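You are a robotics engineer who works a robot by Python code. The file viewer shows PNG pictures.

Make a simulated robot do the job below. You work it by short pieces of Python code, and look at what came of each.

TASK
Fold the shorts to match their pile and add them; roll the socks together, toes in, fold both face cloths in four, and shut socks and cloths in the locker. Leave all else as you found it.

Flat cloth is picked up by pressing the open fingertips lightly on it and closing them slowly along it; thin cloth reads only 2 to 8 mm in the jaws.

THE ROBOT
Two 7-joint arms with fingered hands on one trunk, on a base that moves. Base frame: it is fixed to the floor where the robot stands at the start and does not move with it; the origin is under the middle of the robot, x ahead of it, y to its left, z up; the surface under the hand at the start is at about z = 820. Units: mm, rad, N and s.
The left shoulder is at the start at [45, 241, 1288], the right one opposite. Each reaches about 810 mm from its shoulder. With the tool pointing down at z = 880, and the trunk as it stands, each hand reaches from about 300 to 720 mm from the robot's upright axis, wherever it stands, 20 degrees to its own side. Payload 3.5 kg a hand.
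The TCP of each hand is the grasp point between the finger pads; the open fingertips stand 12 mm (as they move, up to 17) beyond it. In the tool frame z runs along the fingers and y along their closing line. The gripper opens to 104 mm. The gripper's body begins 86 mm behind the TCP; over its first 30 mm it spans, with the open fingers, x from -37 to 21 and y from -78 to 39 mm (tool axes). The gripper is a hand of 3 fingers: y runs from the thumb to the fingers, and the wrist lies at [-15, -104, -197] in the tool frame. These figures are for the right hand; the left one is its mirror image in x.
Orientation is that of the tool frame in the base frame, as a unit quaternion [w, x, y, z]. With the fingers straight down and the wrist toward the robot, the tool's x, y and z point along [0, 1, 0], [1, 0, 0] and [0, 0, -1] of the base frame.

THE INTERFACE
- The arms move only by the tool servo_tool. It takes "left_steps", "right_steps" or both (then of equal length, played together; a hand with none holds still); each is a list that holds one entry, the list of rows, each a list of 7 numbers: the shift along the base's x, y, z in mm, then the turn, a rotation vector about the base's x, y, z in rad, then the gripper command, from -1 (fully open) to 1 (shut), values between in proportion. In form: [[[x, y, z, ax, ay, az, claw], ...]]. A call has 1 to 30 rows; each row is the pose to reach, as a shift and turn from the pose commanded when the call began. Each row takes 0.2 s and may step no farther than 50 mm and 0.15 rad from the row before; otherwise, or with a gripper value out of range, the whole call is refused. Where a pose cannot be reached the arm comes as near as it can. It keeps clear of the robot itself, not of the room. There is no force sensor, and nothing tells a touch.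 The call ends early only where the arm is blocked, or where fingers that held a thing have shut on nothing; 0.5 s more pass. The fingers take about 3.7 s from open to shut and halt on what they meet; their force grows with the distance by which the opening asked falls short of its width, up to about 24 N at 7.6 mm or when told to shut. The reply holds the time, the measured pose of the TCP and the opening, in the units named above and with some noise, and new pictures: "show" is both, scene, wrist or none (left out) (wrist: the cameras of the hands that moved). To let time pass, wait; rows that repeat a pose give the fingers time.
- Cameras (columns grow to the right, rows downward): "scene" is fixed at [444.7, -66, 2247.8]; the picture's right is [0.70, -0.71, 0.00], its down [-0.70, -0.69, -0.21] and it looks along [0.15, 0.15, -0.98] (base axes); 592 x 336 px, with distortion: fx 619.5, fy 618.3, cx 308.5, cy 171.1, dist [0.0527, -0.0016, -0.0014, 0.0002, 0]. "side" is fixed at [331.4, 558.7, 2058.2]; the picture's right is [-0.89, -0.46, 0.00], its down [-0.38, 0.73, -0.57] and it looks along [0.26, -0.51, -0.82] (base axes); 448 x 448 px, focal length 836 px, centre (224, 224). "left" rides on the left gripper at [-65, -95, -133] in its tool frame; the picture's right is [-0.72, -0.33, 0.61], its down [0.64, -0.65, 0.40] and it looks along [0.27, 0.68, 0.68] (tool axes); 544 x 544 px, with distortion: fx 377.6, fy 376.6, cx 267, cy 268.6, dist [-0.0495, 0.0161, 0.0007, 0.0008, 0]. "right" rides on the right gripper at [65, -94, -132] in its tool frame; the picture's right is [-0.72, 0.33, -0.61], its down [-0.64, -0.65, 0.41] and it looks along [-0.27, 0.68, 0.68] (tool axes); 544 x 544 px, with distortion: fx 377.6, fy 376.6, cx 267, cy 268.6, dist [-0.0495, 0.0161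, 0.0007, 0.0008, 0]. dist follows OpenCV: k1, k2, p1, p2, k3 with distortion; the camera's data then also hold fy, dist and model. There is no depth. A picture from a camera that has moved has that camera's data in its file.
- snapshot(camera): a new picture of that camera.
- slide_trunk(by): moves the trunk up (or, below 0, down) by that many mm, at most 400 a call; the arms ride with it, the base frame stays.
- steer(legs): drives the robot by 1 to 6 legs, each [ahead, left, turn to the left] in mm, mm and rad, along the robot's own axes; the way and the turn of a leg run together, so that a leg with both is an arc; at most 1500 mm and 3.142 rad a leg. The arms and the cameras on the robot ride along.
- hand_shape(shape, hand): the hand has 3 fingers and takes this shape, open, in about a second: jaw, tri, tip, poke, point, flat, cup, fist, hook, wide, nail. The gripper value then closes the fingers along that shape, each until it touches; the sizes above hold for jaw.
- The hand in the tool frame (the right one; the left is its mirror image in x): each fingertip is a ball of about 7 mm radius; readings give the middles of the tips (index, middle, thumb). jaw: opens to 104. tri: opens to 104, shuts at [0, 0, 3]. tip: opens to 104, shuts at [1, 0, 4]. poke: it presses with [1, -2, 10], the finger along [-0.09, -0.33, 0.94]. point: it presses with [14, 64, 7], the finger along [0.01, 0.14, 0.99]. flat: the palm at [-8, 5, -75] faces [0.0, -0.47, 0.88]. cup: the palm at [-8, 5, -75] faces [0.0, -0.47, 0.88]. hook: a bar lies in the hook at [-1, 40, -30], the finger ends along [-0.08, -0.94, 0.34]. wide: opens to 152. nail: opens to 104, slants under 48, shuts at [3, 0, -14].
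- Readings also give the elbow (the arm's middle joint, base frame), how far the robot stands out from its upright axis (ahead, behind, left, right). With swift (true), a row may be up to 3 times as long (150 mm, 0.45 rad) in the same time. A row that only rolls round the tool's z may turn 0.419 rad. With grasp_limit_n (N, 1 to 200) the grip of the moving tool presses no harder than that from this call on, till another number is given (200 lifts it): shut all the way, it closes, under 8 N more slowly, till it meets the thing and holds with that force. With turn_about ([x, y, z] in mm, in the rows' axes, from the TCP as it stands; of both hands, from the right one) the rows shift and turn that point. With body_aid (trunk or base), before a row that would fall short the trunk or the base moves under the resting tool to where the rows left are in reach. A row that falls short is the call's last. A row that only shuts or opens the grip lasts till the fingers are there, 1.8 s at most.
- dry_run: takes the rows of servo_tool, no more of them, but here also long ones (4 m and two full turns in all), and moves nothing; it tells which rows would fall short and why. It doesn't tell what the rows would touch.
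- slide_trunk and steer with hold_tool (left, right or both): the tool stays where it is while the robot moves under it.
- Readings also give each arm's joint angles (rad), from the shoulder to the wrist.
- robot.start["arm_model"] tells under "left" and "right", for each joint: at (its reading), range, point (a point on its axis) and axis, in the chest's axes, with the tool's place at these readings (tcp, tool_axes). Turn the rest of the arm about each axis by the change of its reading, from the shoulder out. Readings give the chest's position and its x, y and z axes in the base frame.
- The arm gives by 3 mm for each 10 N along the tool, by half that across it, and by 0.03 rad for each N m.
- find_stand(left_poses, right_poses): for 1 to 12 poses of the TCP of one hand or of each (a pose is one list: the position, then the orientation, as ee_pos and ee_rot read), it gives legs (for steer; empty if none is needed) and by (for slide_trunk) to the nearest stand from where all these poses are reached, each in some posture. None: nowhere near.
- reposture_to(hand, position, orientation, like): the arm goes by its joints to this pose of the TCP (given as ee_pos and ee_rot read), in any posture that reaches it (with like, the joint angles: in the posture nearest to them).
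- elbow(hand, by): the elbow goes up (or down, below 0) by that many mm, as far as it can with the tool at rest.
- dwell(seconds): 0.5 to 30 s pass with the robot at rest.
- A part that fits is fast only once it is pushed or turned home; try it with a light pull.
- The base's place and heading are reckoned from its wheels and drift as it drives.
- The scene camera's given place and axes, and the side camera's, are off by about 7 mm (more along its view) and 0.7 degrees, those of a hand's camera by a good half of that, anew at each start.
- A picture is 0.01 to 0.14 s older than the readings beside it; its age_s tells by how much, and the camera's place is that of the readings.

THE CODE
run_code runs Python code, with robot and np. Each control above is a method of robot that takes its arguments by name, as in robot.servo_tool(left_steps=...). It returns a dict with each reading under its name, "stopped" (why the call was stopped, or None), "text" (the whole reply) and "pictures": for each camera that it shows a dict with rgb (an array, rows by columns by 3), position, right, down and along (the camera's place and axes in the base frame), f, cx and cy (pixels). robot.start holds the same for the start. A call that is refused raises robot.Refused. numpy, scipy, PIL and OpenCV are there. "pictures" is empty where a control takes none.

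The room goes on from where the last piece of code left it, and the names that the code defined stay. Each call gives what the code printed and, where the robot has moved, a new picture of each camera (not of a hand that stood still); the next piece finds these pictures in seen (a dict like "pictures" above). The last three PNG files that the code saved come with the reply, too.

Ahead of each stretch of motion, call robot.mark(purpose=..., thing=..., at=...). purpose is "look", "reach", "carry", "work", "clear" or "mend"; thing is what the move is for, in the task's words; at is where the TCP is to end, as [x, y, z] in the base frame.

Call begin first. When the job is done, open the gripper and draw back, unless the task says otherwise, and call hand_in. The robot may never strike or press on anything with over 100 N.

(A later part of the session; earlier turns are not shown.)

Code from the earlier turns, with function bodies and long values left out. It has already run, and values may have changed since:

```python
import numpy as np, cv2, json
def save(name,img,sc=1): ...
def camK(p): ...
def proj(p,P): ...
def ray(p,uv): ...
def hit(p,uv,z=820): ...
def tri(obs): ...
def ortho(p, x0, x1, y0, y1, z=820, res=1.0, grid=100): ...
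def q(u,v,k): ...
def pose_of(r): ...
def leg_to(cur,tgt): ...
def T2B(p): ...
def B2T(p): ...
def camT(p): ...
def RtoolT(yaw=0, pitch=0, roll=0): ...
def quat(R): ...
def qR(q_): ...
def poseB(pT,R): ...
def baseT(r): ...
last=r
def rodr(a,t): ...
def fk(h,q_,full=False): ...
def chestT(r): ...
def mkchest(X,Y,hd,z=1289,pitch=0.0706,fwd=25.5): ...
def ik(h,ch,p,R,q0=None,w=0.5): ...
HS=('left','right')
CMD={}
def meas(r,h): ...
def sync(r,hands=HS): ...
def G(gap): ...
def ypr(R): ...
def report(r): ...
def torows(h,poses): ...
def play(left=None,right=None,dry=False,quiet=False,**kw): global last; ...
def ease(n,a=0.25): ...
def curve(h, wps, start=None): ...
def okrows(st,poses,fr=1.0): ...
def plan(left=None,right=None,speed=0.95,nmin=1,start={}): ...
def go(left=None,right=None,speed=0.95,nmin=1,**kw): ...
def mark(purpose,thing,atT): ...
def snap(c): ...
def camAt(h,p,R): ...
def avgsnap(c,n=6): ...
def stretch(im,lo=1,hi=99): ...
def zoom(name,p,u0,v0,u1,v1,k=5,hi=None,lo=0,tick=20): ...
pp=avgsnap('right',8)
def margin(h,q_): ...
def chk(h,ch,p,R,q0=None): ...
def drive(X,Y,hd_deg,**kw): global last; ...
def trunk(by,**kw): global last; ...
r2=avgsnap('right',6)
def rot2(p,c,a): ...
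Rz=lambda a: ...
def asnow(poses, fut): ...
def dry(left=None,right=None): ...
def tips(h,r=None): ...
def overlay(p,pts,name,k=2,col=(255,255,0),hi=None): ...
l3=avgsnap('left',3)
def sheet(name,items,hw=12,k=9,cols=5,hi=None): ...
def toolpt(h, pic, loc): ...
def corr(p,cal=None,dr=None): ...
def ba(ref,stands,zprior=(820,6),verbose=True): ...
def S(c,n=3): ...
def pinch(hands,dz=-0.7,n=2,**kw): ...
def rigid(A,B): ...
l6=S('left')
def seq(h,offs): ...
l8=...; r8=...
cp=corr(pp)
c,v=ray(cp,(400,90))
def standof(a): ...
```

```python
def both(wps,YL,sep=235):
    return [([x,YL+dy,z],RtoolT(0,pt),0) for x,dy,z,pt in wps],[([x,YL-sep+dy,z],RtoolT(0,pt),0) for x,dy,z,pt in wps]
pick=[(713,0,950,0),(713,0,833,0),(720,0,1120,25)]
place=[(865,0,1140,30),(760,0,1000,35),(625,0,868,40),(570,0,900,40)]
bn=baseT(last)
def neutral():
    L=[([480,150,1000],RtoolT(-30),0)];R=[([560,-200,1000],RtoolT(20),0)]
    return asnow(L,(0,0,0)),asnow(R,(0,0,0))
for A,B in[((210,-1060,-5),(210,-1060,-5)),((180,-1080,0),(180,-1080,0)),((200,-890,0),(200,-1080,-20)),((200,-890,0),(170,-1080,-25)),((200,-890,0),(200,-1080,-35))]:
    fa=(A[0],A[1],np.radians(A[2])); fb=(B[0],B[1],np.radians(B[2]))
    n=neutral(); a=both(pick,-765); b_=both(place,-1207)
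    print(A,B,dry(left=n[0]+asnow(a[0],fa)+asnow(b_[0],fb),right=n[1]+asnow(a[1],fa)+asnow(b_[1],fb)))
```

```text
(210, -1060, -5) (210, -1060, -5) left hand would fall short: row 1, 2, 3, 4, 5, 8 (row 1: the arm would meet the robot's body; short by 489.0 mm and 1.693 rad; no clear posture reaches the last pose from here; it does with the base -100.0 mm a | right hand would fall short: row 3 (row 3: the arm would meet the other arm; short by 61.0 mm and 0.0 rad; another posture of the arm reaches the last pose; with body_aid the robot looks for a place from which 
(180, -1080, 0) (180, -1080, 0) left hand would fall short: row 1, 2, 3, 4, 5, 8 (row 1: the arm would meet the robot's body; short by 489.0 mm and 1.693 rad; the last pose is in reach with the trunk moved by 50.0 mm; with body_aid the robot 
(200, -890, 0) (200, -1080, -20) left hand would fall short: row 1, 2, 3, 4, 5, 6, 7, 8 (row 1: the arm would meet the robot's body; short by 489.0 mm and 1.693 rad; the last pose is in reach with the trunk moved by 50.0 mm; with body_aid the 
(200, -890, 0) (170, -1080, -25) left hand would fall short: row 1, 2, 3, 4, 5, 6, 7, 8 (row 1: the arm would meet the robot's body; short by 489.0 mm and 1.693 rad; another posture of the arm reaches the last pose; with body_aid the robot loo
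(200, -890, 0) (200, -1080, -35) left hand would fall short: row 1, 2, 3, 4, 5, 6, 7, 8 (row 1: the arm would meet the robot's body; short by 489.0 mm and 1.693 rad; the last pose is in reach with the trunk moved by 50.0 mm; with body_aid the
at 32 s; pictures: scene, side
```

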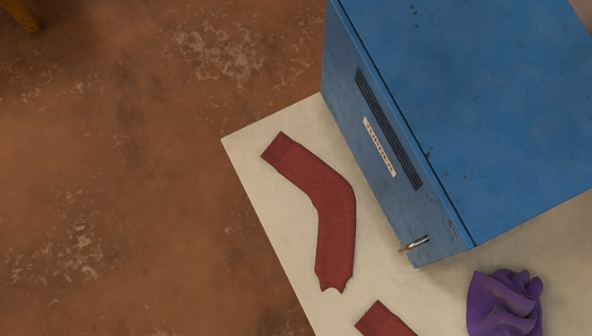

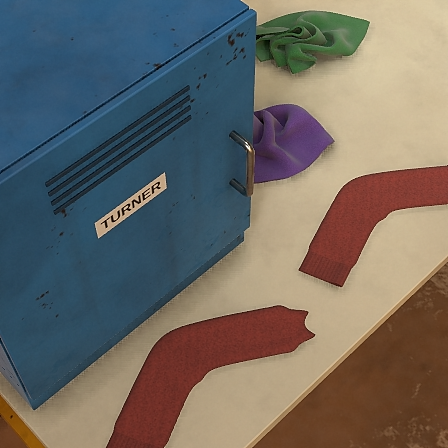

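```python
def neutral():
    L=[([600,-960,920],RtoolT(-95),0),([640,-760,960],RtoolT(-40),0)];R=[([930,-930,930],RtoolT(85),0),([860,-850,960],RtoolT(60),0)]
    return L,R
import re
def short(t): return re.sub(r'; with body_aid.*?(\||$)',r' \1',t)
for A,B in[((210,-1060,-5),(210,-1060,-5)),((180,-1080,0),(180,-1080,0)),((200,-890,0),(200,-1080,-20)),((200,-890,0),(170,-1080,-25)),((200,-890,0),(200,-1080,-35))]:
    fa=(A[0],A[1],np.radians(A[2])); fb=(B[0],B[1],np.radians(B[2]))
    n=neutral(); a=both(pick,-765); b_=both(place,-1207)
    print(A,B,short(dry(left=n[0]+asnow(a[0],fa)+asnow(b_[0],fb),right=n[1]+asnow(a[1],fa)+asnow(b_[1],fb))))
```

```text
(210, -1060, -5) (210, -1060, -5) left hand would fall short: row 9 (row 9: the arm would meet the robot's body; short by 31.0 mm and 0.0 rad; no clear posture reaches the last pose from here; it does with the base -100.0 mm ahead and 0.0 to th
(180, -1080, 0) (180, -1080, 0) left hand would fall short: row 9 (row 9: the arm would meet the robot's body; short by 11.0 mm and 0.0 rad; the last pose is in reach with the trunk moved by 50.0 mm 
(200, -890, 0) (200, -1080, -20) left hand would fall short: row 9 (row 9: the arm would meet the robot's body; short by 27.0 mm and 0.0 rad; the last pose is in reach with the trunk moved by 50.0 mm 
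(200, -890, 0) (170, -1080, -25) every row is in reach
(200, -890, 0) (200, -1080, -35) left hand would fall short: row 9 (row 9: the arm would meet the robot's body; short by 31.0 mm and 0.0 rad; the last pose is in reach with the trunk moved by 50.0 mm
at 32 s; pictures: scene, side
```

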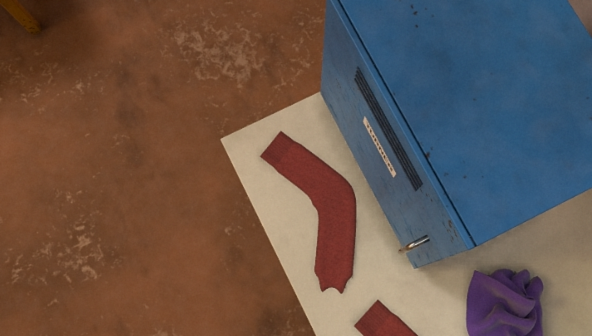

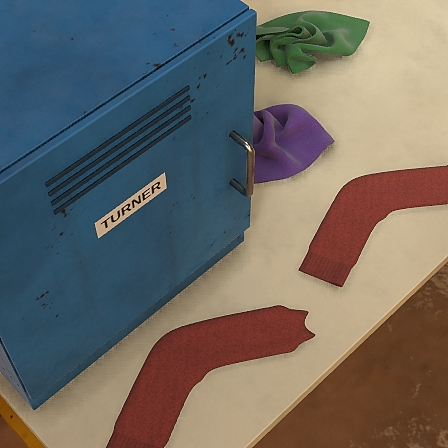

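```python
for A in[(160,-1060,0),(150,-1050,-5),(150,-1030,-10)]:
    fa=(A[0],A[1],np.radians(A[2]))
    n=neutral(); a=both(pick+[(800,-220,1140,28)],-765); b_=both(place,-1207)
    print(A,short(dry(left=n[0]+asnow(a[0]+b_[0],fa),right=n[1]+asnow(a[1]+b_[1],fa))))
    ch=mkchest(fa[0],fa[1],fa[2],1188,0.142,50); q_=np.array(last['right_joint angles'])
    for p,R,g in a[1]+b_[1]:
        q_,e=ik('right',ch,p,R,q_); pts=fk('right',q_,True)[2]; print('   ',np.round(ch[0]+ch[1]@pts[3]),round(e),np.round(q_,2))
```

```text
(160, -1060, 0) left hand would fall short: row 7 (row 7: joint 2 at its end (1 is at the shoulder); short by 18.0 mm and 0.0 rad; another posture of the arm reaches the last pose 
    [  516. -1272.  1088.] 0 [ 1.36 -0.   -1.24  1.43  0.53 -1.63  1.22]
    [  493. -1270.  1038.] 0 [ 1.18 -0.01 -1.37  1.29  0.39 -1.39  1.28]
    [  529. -1273.  1148.] 0 [ 1.55 -0.   -1.18  1.69  0.31 -1.81  1.23]
    [  491. -1436.  1115.] 0 [ 1.38  0.54 -0.85  1.83  0.43 -1.49  0.86]
    [  442. -1504.  1112.] 0 [ 1.27  0.79 -0.54  1.41  0.75 -1.04  0.29]
    [  308. -1541.  1018.] 0 [ 0.42  0.94 -0.15  1.94  0.47 -0.78  0.56]
    [  142. -1499.   974.] 0 [-0.37  0.7   0.17  2.1  -0.06 -0.31  0.78]
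    [   87. -1499.  1006.] 0 [-0.65  0.68  0.37  2.31 -0.03 -0.31  0.79]
(150, -1050, -5) left hand would fall short: row 7 (row 7: joint 2 at its end (1 is at the shoulder); short by 4.0 mm and 0.0 rad; another posture of the arm reaches the last pose 
    [  478. -1252.  1076.] 0 [ 1.29 -0.14 -1.13  1.29  0.42 -1.59  1.06]
    [  454. -1248.  1029.] 0 [ 1.13 -0.14 -1.25  1.13  0.3  -1.33  1.11]
    [  495. -1262.  1132.] 0 [ 1.49 -0.11 -1.1   1.58  0.22 -1.73  1.11]
    [  468. -1404.  1098.] 0 [ 1.33  0.35 -0.75  1.69  0.35 -1.44  0.7 ]
    [  435. -1472.  1117.] 0 [ 1.35  0.59 -0.52  1.21  0.72 -1.01  0.15]
    [  305. -1515.  1005.] 0 [ 0.62  0.79 -0.28  1.8   0.51 -0.79  0.4 ]
    [  139. -1471.   945.] 0 [-0.16  0.63  0.08  2.02  0.32 -0.35  0.32]
    [   84. -1474.   969.] 0 [-0.4   0.65  0.26  2.24  0.35 -0.38  0.34]
(150, -1030, -10) every row is in reach
    [  466. -1250.  1098.] 0 [ 1.38 -0.17 -1.25  1.23  0.55 -1.49  1.08]
    [  444. -1241.  1048.] 0 [ 1.2  -0.19 -1.37  1.06  0.42 -1.25  1.13]
    [  477. -1265.  1147.] 0 [ 1.54 -0.13 -1.16  1.55  0.31 -1.65  1.14]
    [  446. -1399.  1114.] 0 [ 1.4   0.31 -0.84  1.59  0.42 -1.34  0.71]
    [  423. -1449.  1138.] 0 [ 1.46  0.48 -0.62  1.02  0.8  -0.92  0.06]
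    [  298. -1503.  1020.] 0 [ 0.79  0.76 -0.47  1.67  0.57 -0.72  0.37]
    [  139. -1468.   951.] 0 [-0.    0.7  -0.07  1.92  0.36 -0.33  0.32]
    [   84. -1473.   972.] 0 [-0.25  0.74  0.13  2.15  0.39 -0.37  0.35]
at 32 s; pictures: scene, side
```

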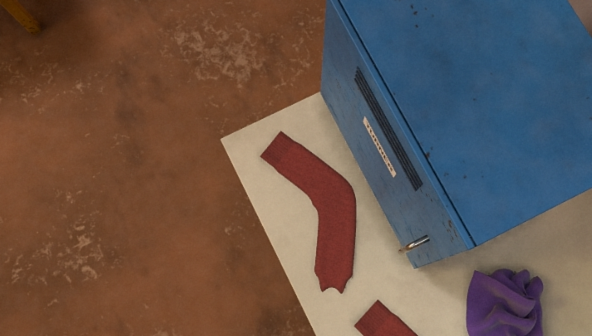

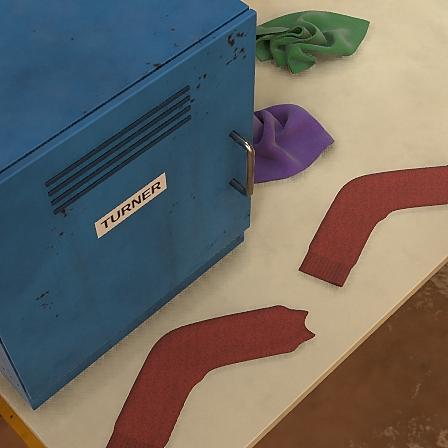

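```python
fa=(160,-1040,np.radians(-10))
L=asnow([([620,-765,1010],RtoolT(0),G(76))],fa); R_=asnow([([620,-1000,1010],RtoolT(0),G(76))],fa)
print(L[0][0],R_[0][0])
pl_=plan(left=[([590,-960,920],RtoolT(-95,5),G(45)),([600,-720,970],RtoolT(-35),G(60))]+L,right=[([900,-900,950],RtoolT(85),G(50))]+R_)
t_=play(**pl_,dry=True)['text']
if 'every row' in t_:
    mark('reach','shorts',[713,-1000,835])
    play(**pl_); drive(160,-1040,-10); STAND=4
    l9=S('left'); r9=S('right')
    save('a.png',ortho(corr(l9),450,1050,-1500,-600,z=830,res=0.8,grid=50))
    save('b.png',ortho(corr(r9),450,1050,-1500,-600,z=830,res=0.8,grid=50))
```

```text
[ 404.27535248 -433.60903067 1010.        ] [ 572.12097768 -598.08652488 1010.        ]
26 every row is in reach
left fingertips at the last pose, as now bent (base frame): [[263.0, -537.0, 1006.0], [256.0, -522.0, 1006.0], [214.0, -554.0, 1007.0]]
right fingertips at the last pose, as now bent (base frame): [[362.0, -737.0, 1006.0], [370.0, -752.0, 1006.0], [319.0, -765.0, 1007.0]]
L [ 404.  -433.6 1010.1] ypr [45.6  0.1 -0.1] err [-0.3  0.   0.1] gap 73.3 q [ 1.49  1.55 -1.25  2.44  1.07 -1.33  1.11] elb [  45. -452. 1187.]
R [ 571.5 -598.7 1009.9] ypr [45.6  0.1 -0.1] err [-0.6 -0.6 -0.1] gap 74.9 q [ 1.6  -0.07 -1.4   1.71  0.83 -1.74  1.47] elb [ 688. -893. 1157.]
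t 38.2 base [ 2.78734e+02 -9.54632e+02  6.21000e-01] chest [ 317.6 -922.6 1187.8]
leg [-138.306  -58.495   -0.796]
STOPPED: stopped in leg 1: the robot was blocked (the scanner: something stands in the base's way); the commanded pose is now the measured one
L [ 604.9 -704.3 1010.1] ypr [ 7. -0.  0.] err [0. 0. 0.] gap 73.3 q [ 1.49  1.55 -1.25  2.44  1.07 -1.33  1.11] elb [ 312. -495. 1187.]
R [ 633.7 -937.6 1010.1] ypr [ 7.   0.  -0.2] err [0. 0. 0.] gap 74.9 q [ 1.6  -0.07 -1.4   1.71  0.83 -1.74  1.46] elb [  540. -1240.  1157.]
t 44.8 base [ 1.813150e+02 -1.030724e+03 -4.500000e-02] chest [  232.8 -1033.   1187.8]
at 45 s; pictures: scene, right, left, side, a.png, b.png
```

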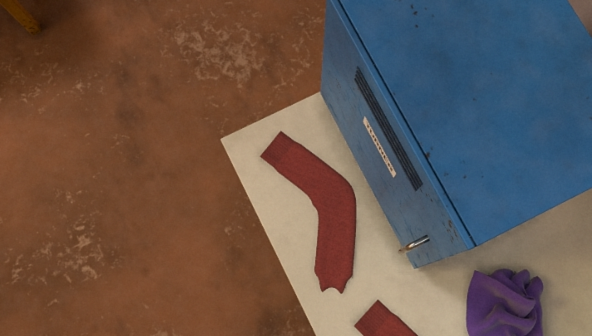

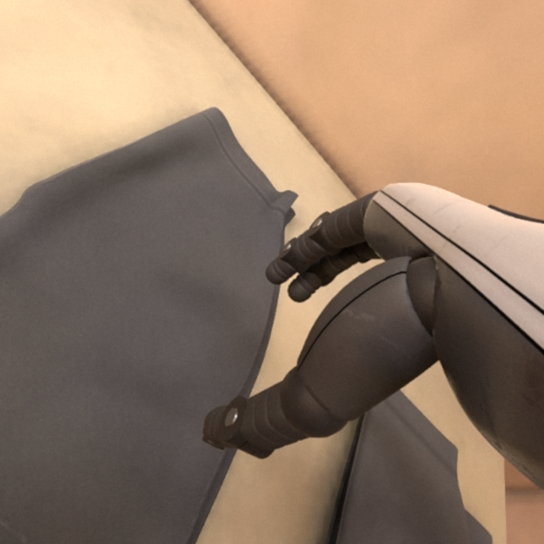

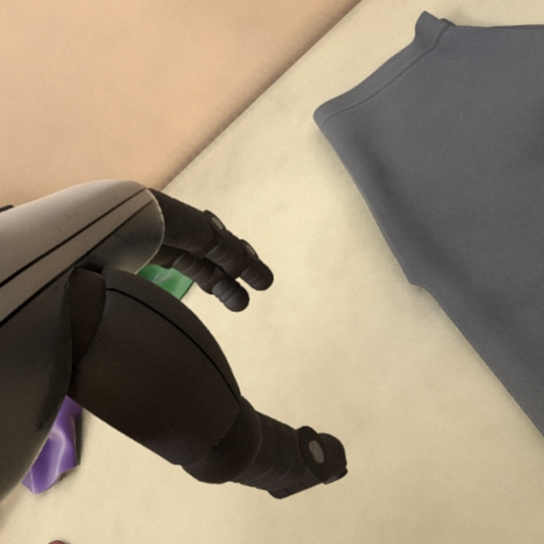

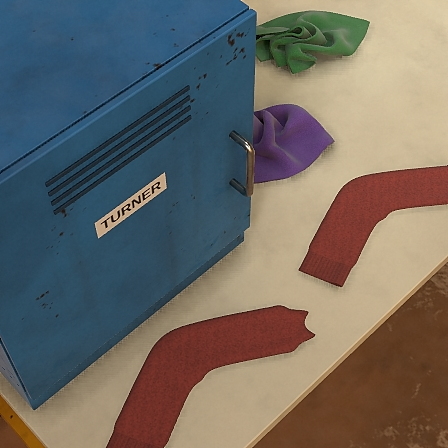

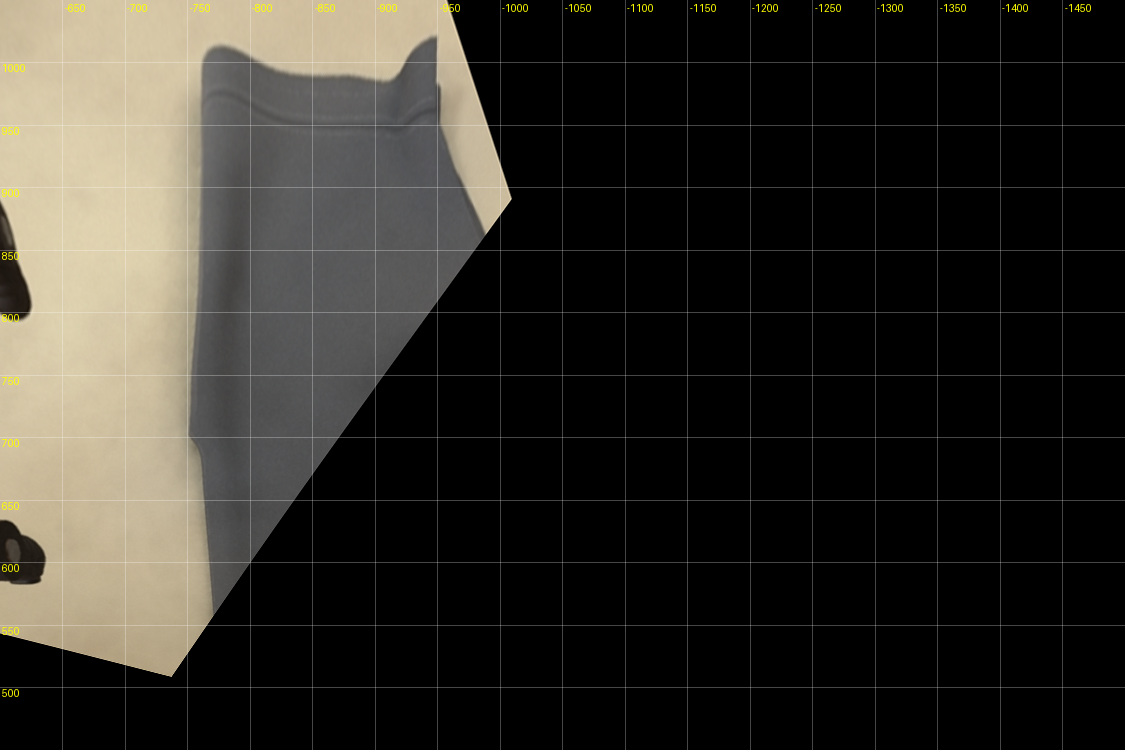

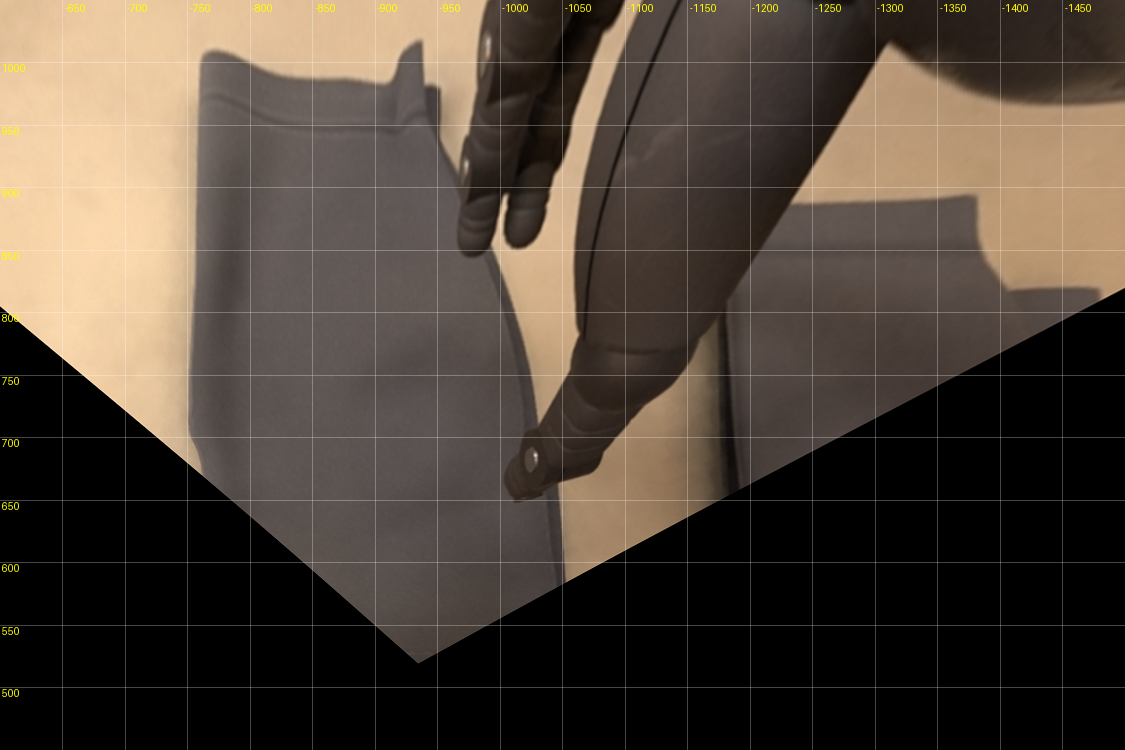

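```python
def both2(wps,YL,sep=219,g=1):
    return [([x,YL+dy,z],RtoolT(-5,pt),g) for x,dy,z,pt in wps],[([x,YL-sep+dy,z],RtoolT(5,pt),g) for x,dy,z,pt in wps]
W=[(715,0,900,0),(715,0,833,0),(720,0,1000,10),(730,0,1130,25),(800,-220,1145,28),(865,-426,1140,30),(760,-426,1000,28),(625,-426,868,22),(585,-426,900,22)]
a=both2(W,-778); print(short(dry(left=a[0],right=a[1])))
W=[(715,0,900,0),(715,0,833,0),(720,0,1000,10),(730,0,1130,25),(800,-220,1145,22),(860,-426,1140,20),(760,-426,1000,22),(625,-426,868,22),(585,-426,900,22)]
a=both2(W,-778); print(short(dry(left=a[0],right=a[1])))
```

```text
every row is in reach
left hand would fall short: row 6 (row 6: joint 2 at its end (1 is at the shoulder); short by 10.0 mm and 0.0 rad; another posture of the arm reaches the last pose
at 45 s; pictures: scene, side
```

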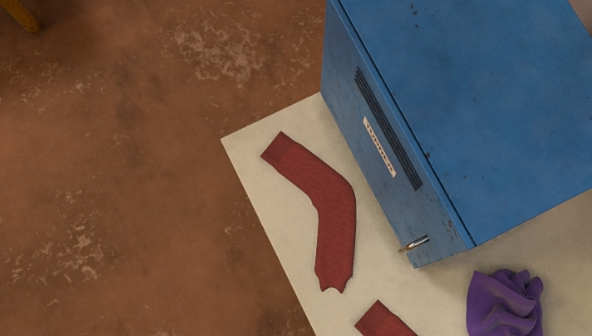

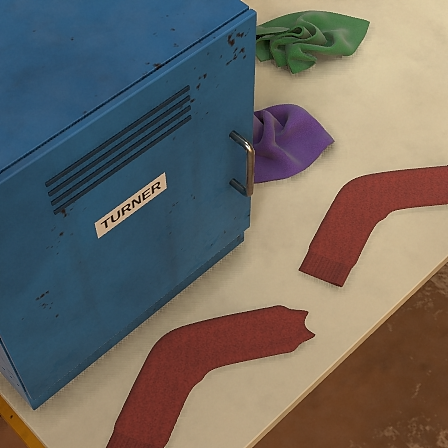

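```python
a=both2([(705,0,885,0),(715,0,833.5,0)],-779,g=G(64))
go(left=a[0],right=a[1],speed=0.8)
print(last['left_fingertips'],last['right_fingertips'])
```

```text
L [ 714.4 -779.2  835.3] ypr [-5.2 -0.   0. ] err [-0.6 -0.2  1.8] gap 62.8 q [ 1.21  1.05 -1.46  1.91  0.65 -0.97  1.08] elb [ 431. -555. 1103.]
R [ 715.1 -998.   835.2] ypr [5.2 0.3 0.2] err [0.1 0.  1.7] gap 64.0 q [ 1.37  0.08 -1.65  1.44  0.6  -1.26  1.41] elb [  525. -1285.  1081.]
t 46.7 base [ 1.812210e+02 -1.030757e+03 -4.500000e-02] chest [  231.7 -1033.3  1188. ]
[[-6.0, 39.1, 3.4], [11.0, 39.1, 4.4], [0.4, -39.9, 3.3]] [[6.5, 38.7, 3.7], [-10.9, 38.6, 3.9], [0.0, -40.2, 3.4]]
at 47 s; pictures: scene, right, left, side
```

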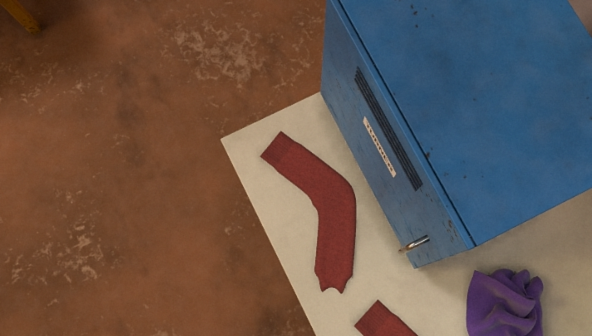

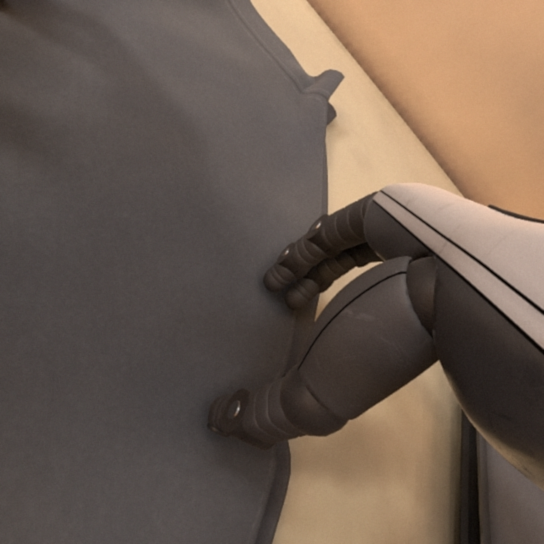

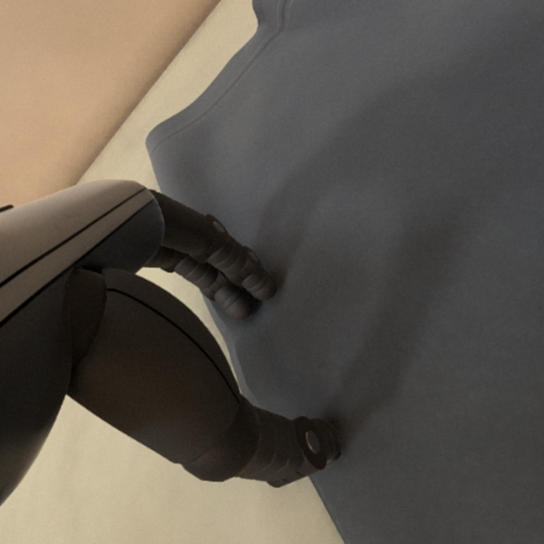

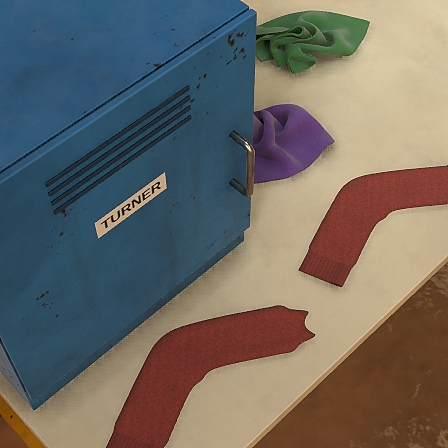

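```python
pinch(HS,dz=-0.3,n=3)
print(last['left_fingertips'],last['right_fingertips'])
```

```text
L [ 715.9 -780.9  837.2] ypr [-5.2  0.1 -0.1] err [ 0.9 -1.9  4. ] gap 0.0 q [ 1.21  1.04 -1.46  1.91  0.65 -0.97  1.08] elb [ 432. -554. 1103.]
R [ 715.3 -996.9  836. ] ypr [5.3 0.3 0.4] err [0.3 1.1 2.8] gap 0.0 q [ 1.37  0.08 -1.65  1.44  0.6  -1.26  1.41] elb [  526. -1284.  1081.]
t 51.7 base [ 1.813150e+02 -1.030724e+03 -4.500000e-02] chest [  231.9 -1033.3  1187.9]
[[-5.0, 3.8, 2.8], [14.5, 3.5, 4.1], [0.0, -14.9, 3.4]] [[7.0, 0.5, 4.3], [-10.8, 2.7, 4.0], [1.6, -16.1, 2.9]]
at 52 s; pictures: scene, right, left, side
```

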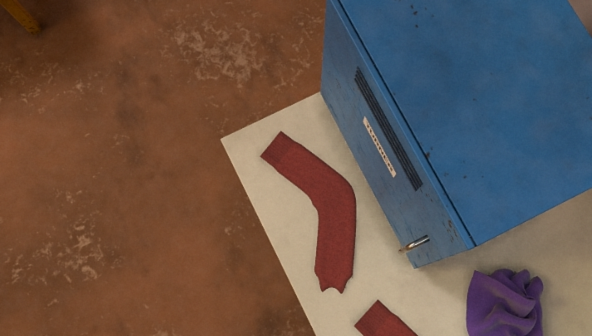

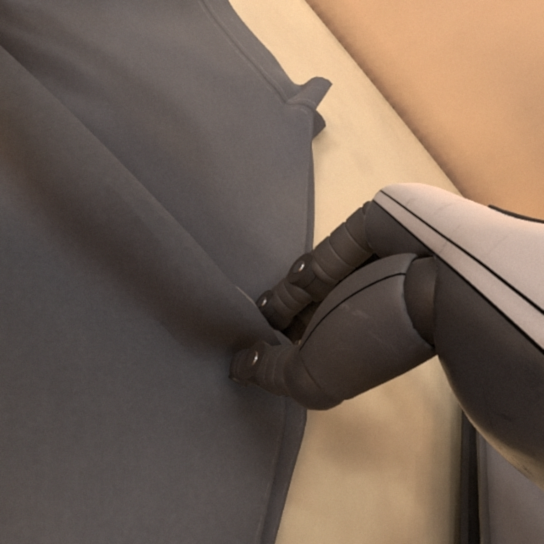

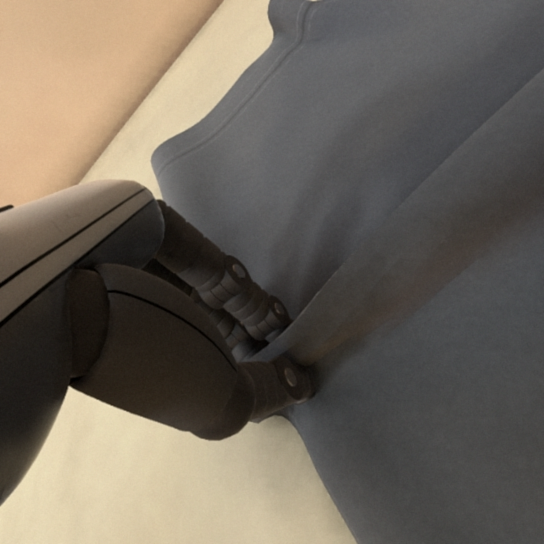

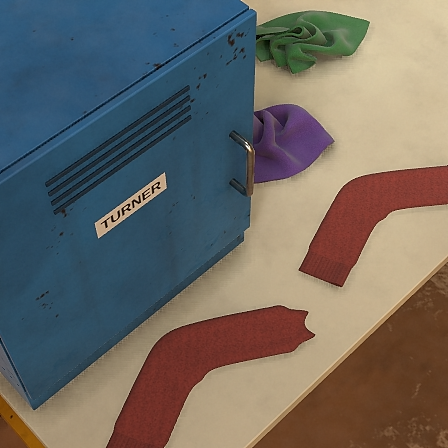

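```python
mark('carry','shorts',[625,-1423,868])
a=both2([(717,0,860,0),(720,0,940,6)],-779)
go(left=a[0],right=a[1],speed=0.6)
```

```text
L [ 720.  -779.3  940.3] ypr [-5.2  6.   0.2] err [-0.  -0.3  0.3] gap 0.0 q [ 1.35  1.14 -1.35  2.09  0.75 -1.11  1.05] elb [ 419. -538. 1138.]
R [ 720.2 -997.7  940.3] ypr [ 5.2  6.1 -0.1] err [0.2 0.3 0.3] gap 0.0 q [ 1.53  0.13 -1.57  1.63  0.65 -1.43  1.43] elb [  538. -1297.  1132.]
t 53.6 base [ 1.813150e+02 -1.030724e+03 -4.500000e-02] chest [  232.6 -1032.9  1188.7]
at 54 s; pictures: scene, right, left, side
```

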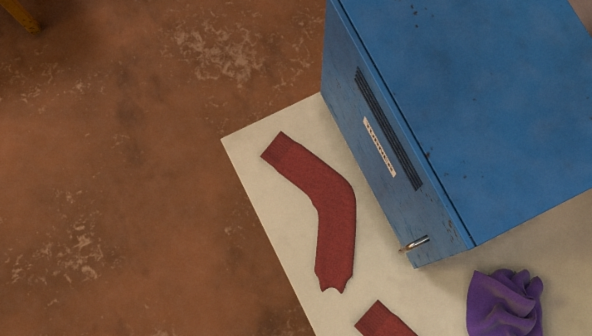

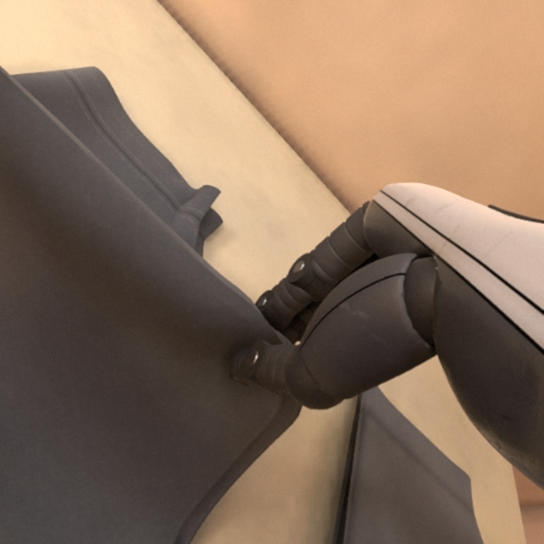

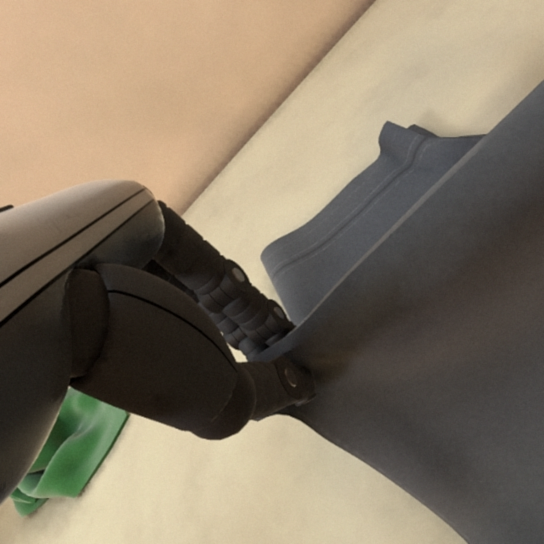

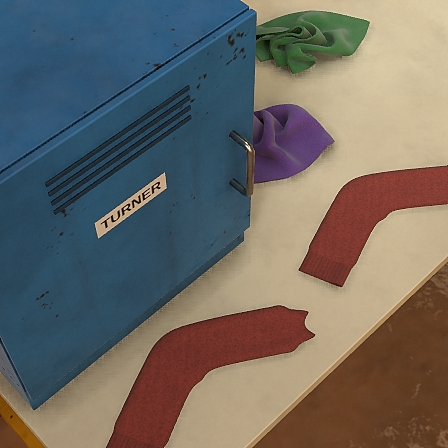

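```python
a=both2([(725,0,1040,15),(740,-25,1128,24),(810,-230,1135,28),(862,-426,1125,30)],-779)
go(left=a[0],right=a[1],speed=0.7)
l10=S('left'); r10=S('right')
save('a.png',np.hstack([l10['rgb'],r10['rgb']]),1.3)
```

```text
L [  861.6 -1204.6  1125. ] ypr [-4.8 29.8 -0.3] err [-0.4  0.4  0. ] gap 0.0 q [ 1.82 -0.35 -1.5   0.73  0.55 -1.13  1.25] elb [ 530. -935. 1216.]
R [  862.4 -1423.7  1124.6] ypr [ 5.2 30.2  0.1] err [ 0.4  0.3 -0.4] gap 0.0 q [ 1.72  1.03 -1.38  1.44  1.13 -0.65  0.45] elb [  409. -1527.  1190.]
t 60.0 base [ 1.813150e+02 -1.030724e+03 -4.500000e-02] chest [  233.2 -1032.9  1187.3]
at 61 s; pictures: scene, right, left, side, a.png
```

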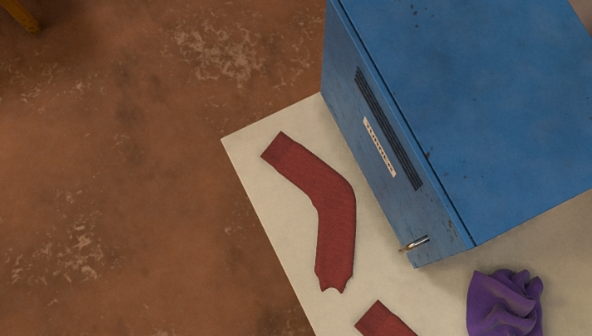

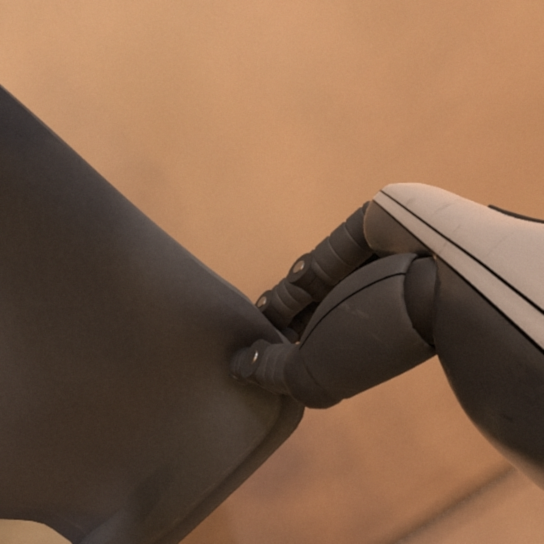

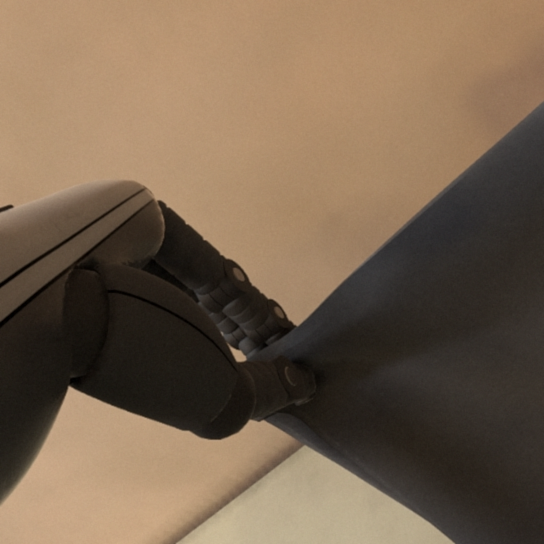

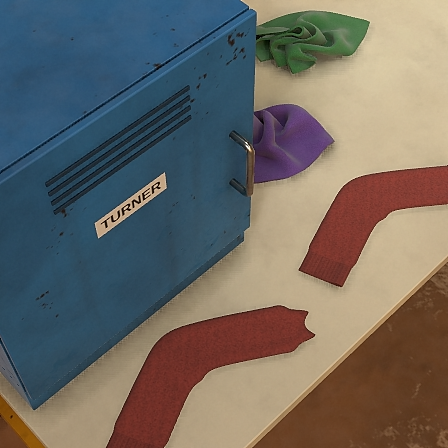

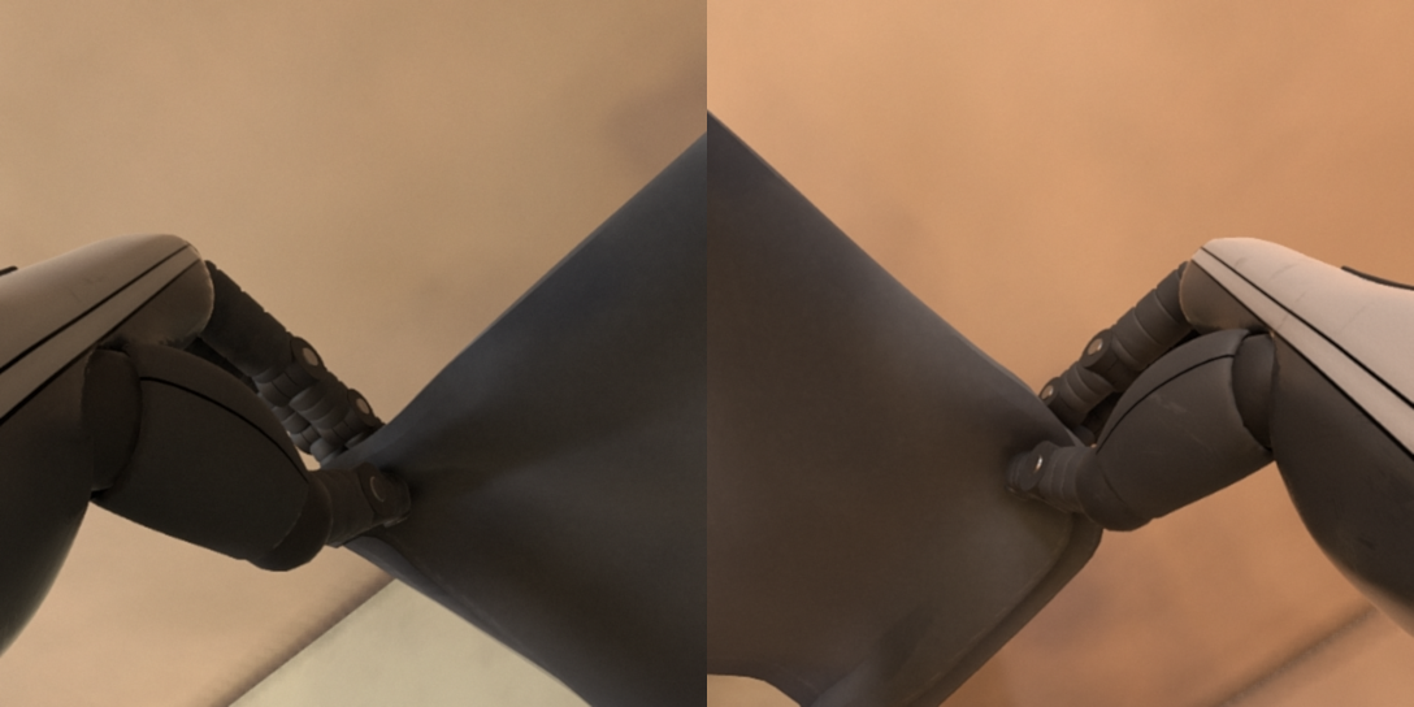

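```python
a=both2([(850,0,1098,29),(805,0,1050,28),(750,0,995,26),(690,0,935,24),(650,0,895,23),(633,0,872,22)],-1205)
pl_=plan(left=a[0],right=a[1],speed=0.5)
t_=play(**pl_,dry=True)['text']
if 'every row' in t_:
    play(**pl_)
    l11=S('left'); r11=S('right')
    save('a.png',np.hstack([ortho(corr(l11),550,1000,-1550,-1100,z=862,res=0.75,grid=50),ortho(corr(r11),550,1000,-1550,-1100,z=862,res=0.75,grid=50)]))
```

```text
18 every row is in reach
left fingertips at the last pose, as now bent (base frame): [[200.0, -1354.0, 869.0], [207.0, -1340.0, 869.0], [187.0, -1342.0, 863.0]]
right fingertips at the last pose, as now bent (base frame): [[131.0, -1548.0, 869.0], [128.0, -1564.0, 868.0], [114.0, -1549.0, 863.0]]
L [  632.8 -1205.6   875.5] ypr [-4.8 22.2 -0.2] err [-0.2 -0.6  3.5] gap 0.0 q [ 1.11 -0.22 -1.61  1.51 -0.06 -1.69  1.59] elb [ 496. -898. 1020.]
R [  632.7 -1423.    875.3] ypr [ 4.8 22.4  0.3] err [-0.3  1.   3.3] gap 0.0 q [ 0.99  1.54 -1.47  2.13 -0.19 -0.48  1.66] elb [  257. -1575.  1162.]
t 65.3 base [ 1.813150e+02 -1.030724e+03 -4.500000e-02] chest [  232.3 -1032.7  1187.7]
at 66 s; pictures: scene, right, left, side, a.png
```

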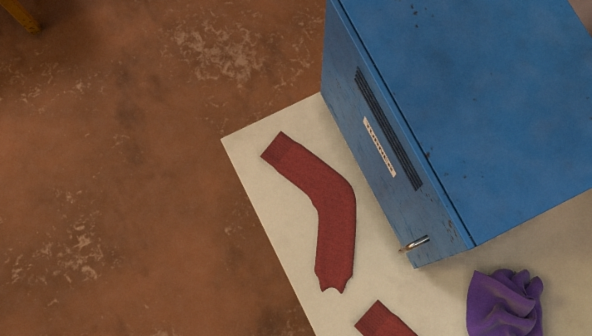

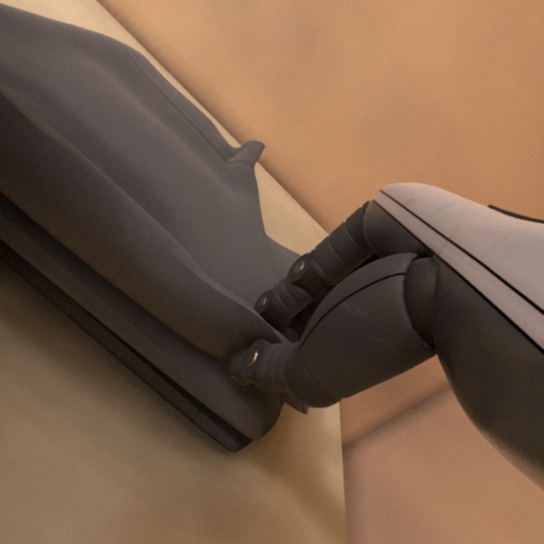

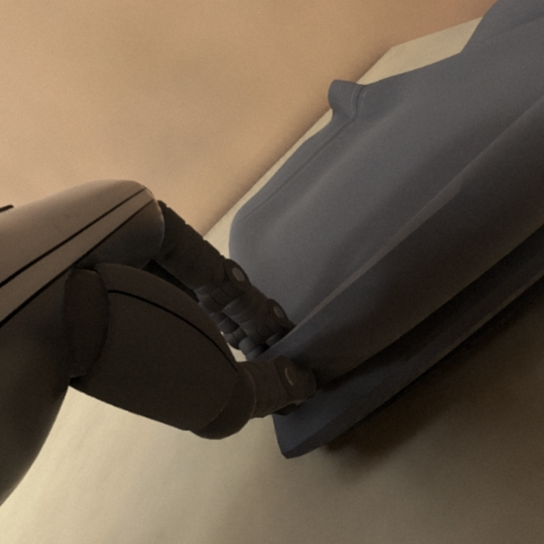

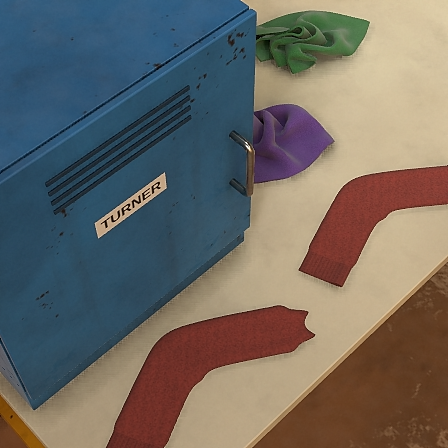

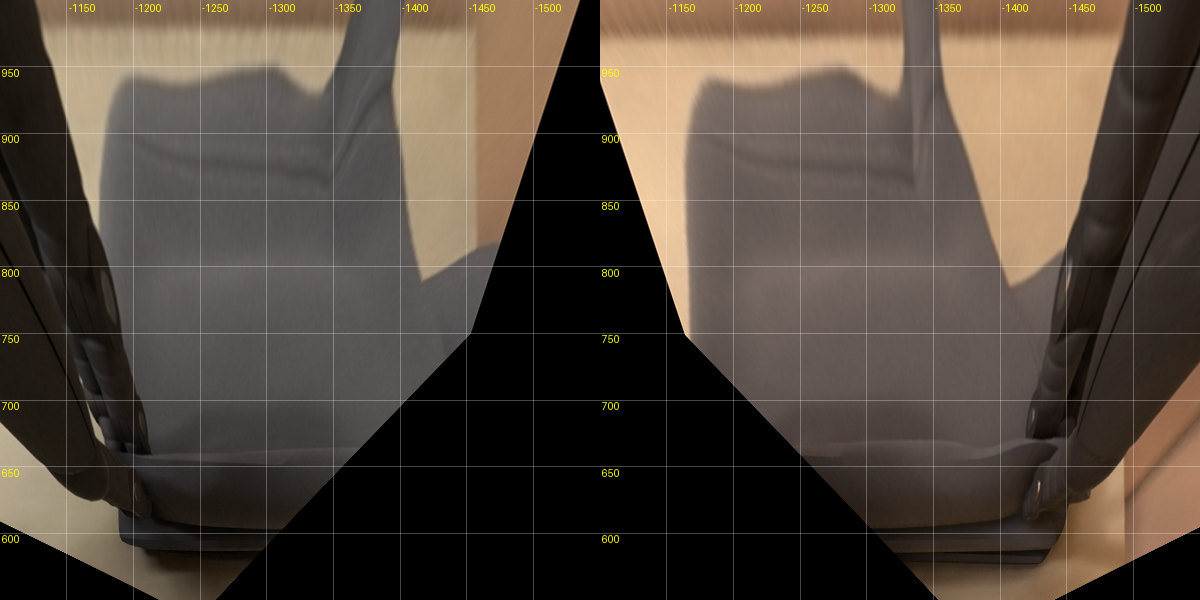

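```python
cl,cr=corr(l11),corr(r11)
print('curl',tri([(cl,(333,80)),(cr,(252,141))]),tri([(cl,(366,86)),(cr,(266,145))]))
print('seam at curl',tri([(cl,(357,116)),(cr,(226,160))]))
for z in(825,835,845): print(z,hit(cr,(234,452),z),hit(cr,(253,440),z),hit(cl,(288,458),z),hit(cr,(0,258),z))
zoom('a.png',r11,0,150,330,480,3.3,hi=130)
zoom('b.png',l11,220,180,544,500,3.3,hi=110)
```

```text
curl (array([  826.48961258, -1343.38987656,   904.73220271]), [2.8, 2.8]) (array([  798.60875992, -1353.61553254,   902.06794465]), [10.7, 10.7])
seam at curl (array([  819.32571331, -1338.46046343,   874.3785888 ]), [0.3, 0.3])
825 [  613.81246968 -1453.91425207   825.        ] [  628.69167737 -1463.77999318   825.        ] [  630.01722709 -1166.59053818   825.        ] [  615.11103665 -1311.36997518   825.        ]
835 [  604.22226627 -1447.68675562   835.        ] [  618.02641638 -1456.83967385   835.        ] [  620.3181088  -1173.48302055   835.        ] [  605.42700874 -1315.4416364    835.        ]
845 [  594.63206287 -1441.45925917   845.        ] [  607.36115539 -1449.89935451   845.        ] [  610.6189905  -1180.37550292   845.        ] [  595.74298084 -1319.51329762   845.        ]
at 66 s; pictures: a.png, b.png
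```

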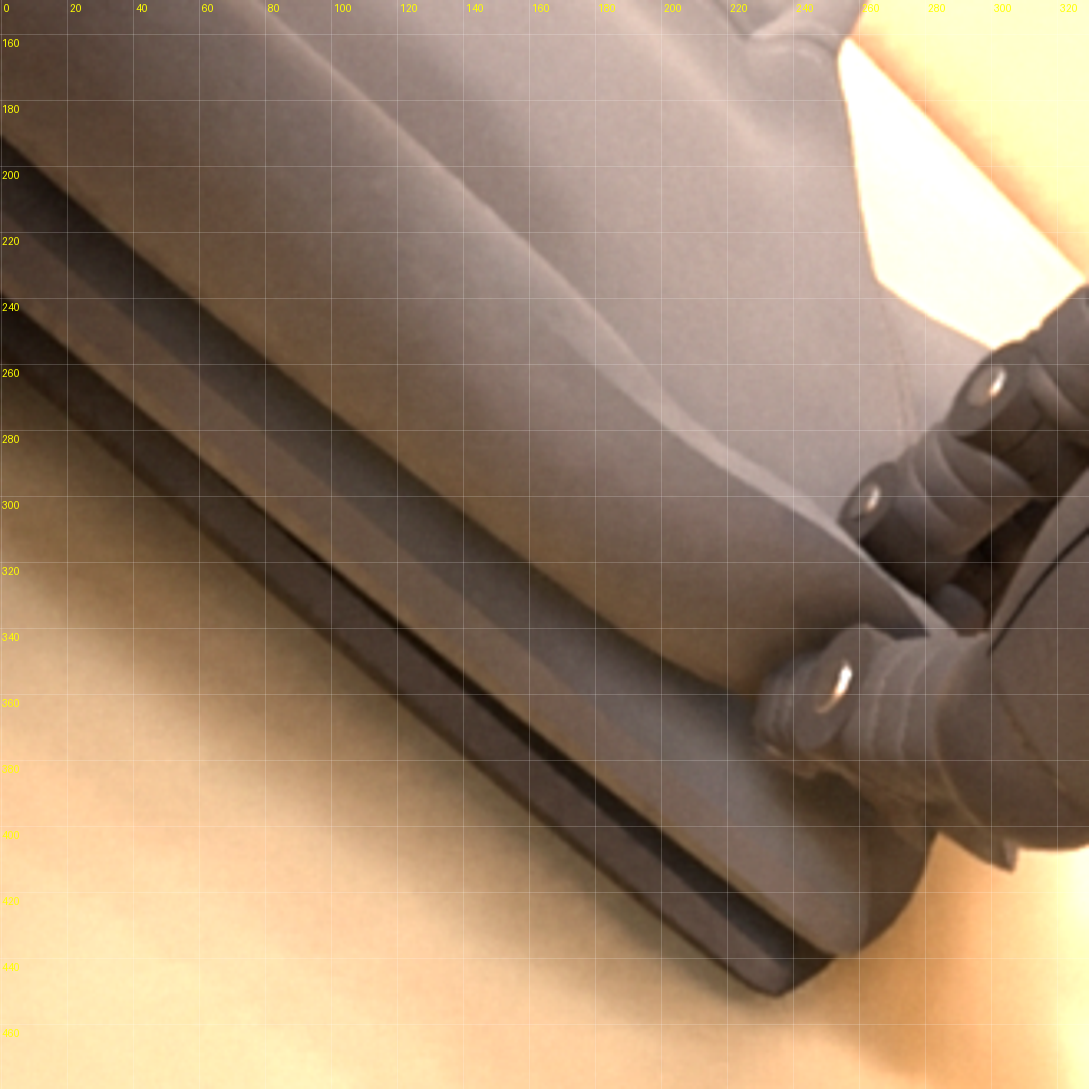

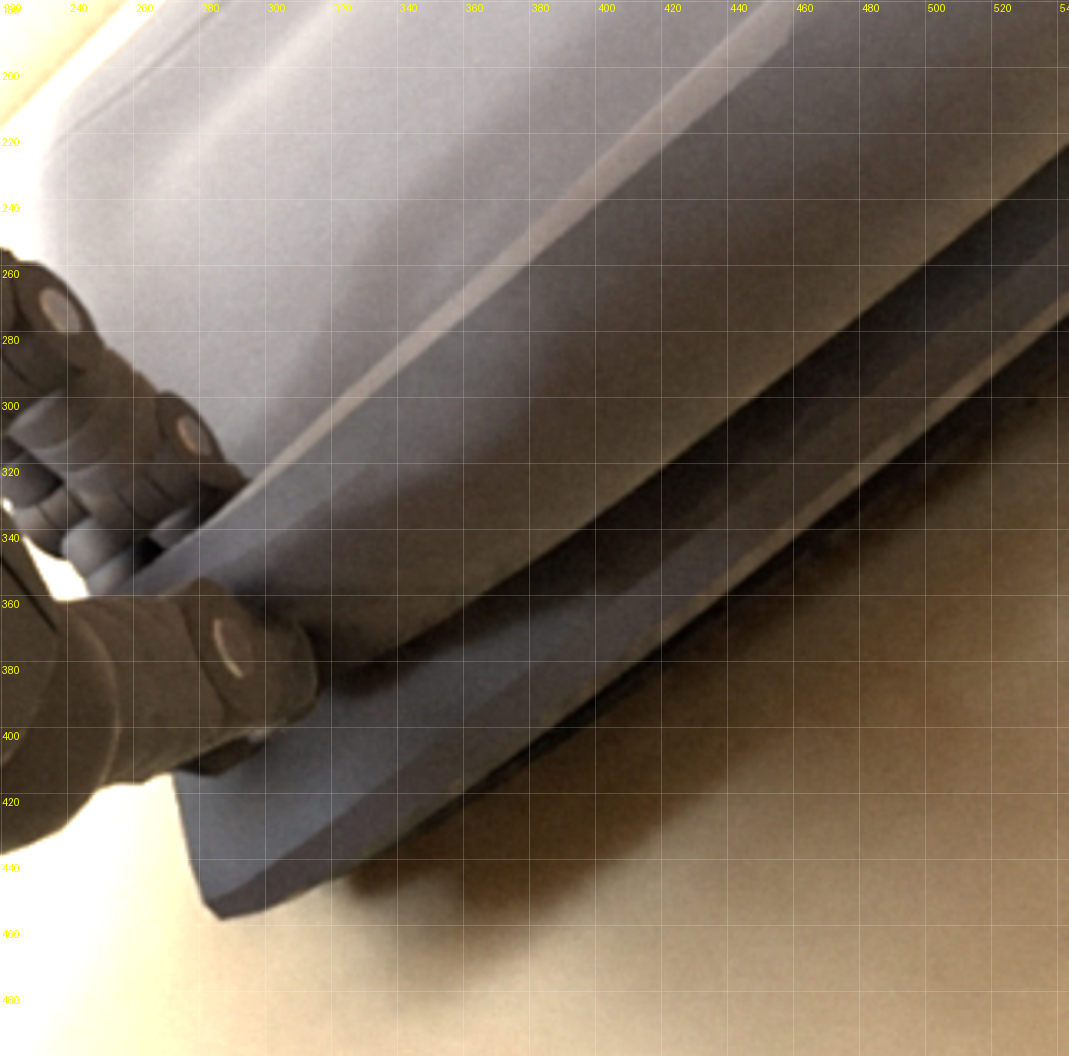

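```python
offs=[(0,5,22),(-1,8,22),(-4,9,21),(-8,9,20),(-14,8,18),(-22,7,16),(-32,6,14),(-42,6,12),(-52,8,10),(-58,20,8),(-60,45,5),(-58,80,2),(-55,110,0)]
tr={h:[(CMD[h][0]+[dx,0,dz],RtoolT(-5 if h=='left' else 5,pt),G(32)) for dx,dz,pt in offs] for h in HS}
t_=dry(**tr); print(t_)
if 'every row' in t_:
    mark('clear','shorts',tr['right'][-1][0]); play(**tr)
    l12=S('left'); r12=S('right')
    save('a.png',np.hstack([ortho(corr(l12),550,1000,-1550,-1100,z=868,res=0.75,grid=50),ortho(corr(r12),550,1000,-1550,-1100,z=868,res=0.75,grid=50)]))
```

```text
every row is in reach
L [  577.7 -1204.9   982.7] ypr [-5.1  0.1  0.1] err [-0.3  0.1  0.7] gap 33.1 q [ 1.48 -0.27 -1.42  1.62  0.69 -1.89  1.62] elb [ 535. -913. 1124.]
R [  578.  -1424.4   982.5] ypr [5.2 0.2 0. ] err [ 0.  -0.4  0.5] gap 33.5 q [ 1.14  1.69 -1.05  2.3   1.22 -0.93  0.62] elb [  226. -1577.  1202.]
t 68.6 base [ 1.813150e+02 -1.030724e+03 -4.500000e-02] chest [  232.9 -1033.   1187.4]
at 69 s; pictures: scene, right, left, side, a.png
```

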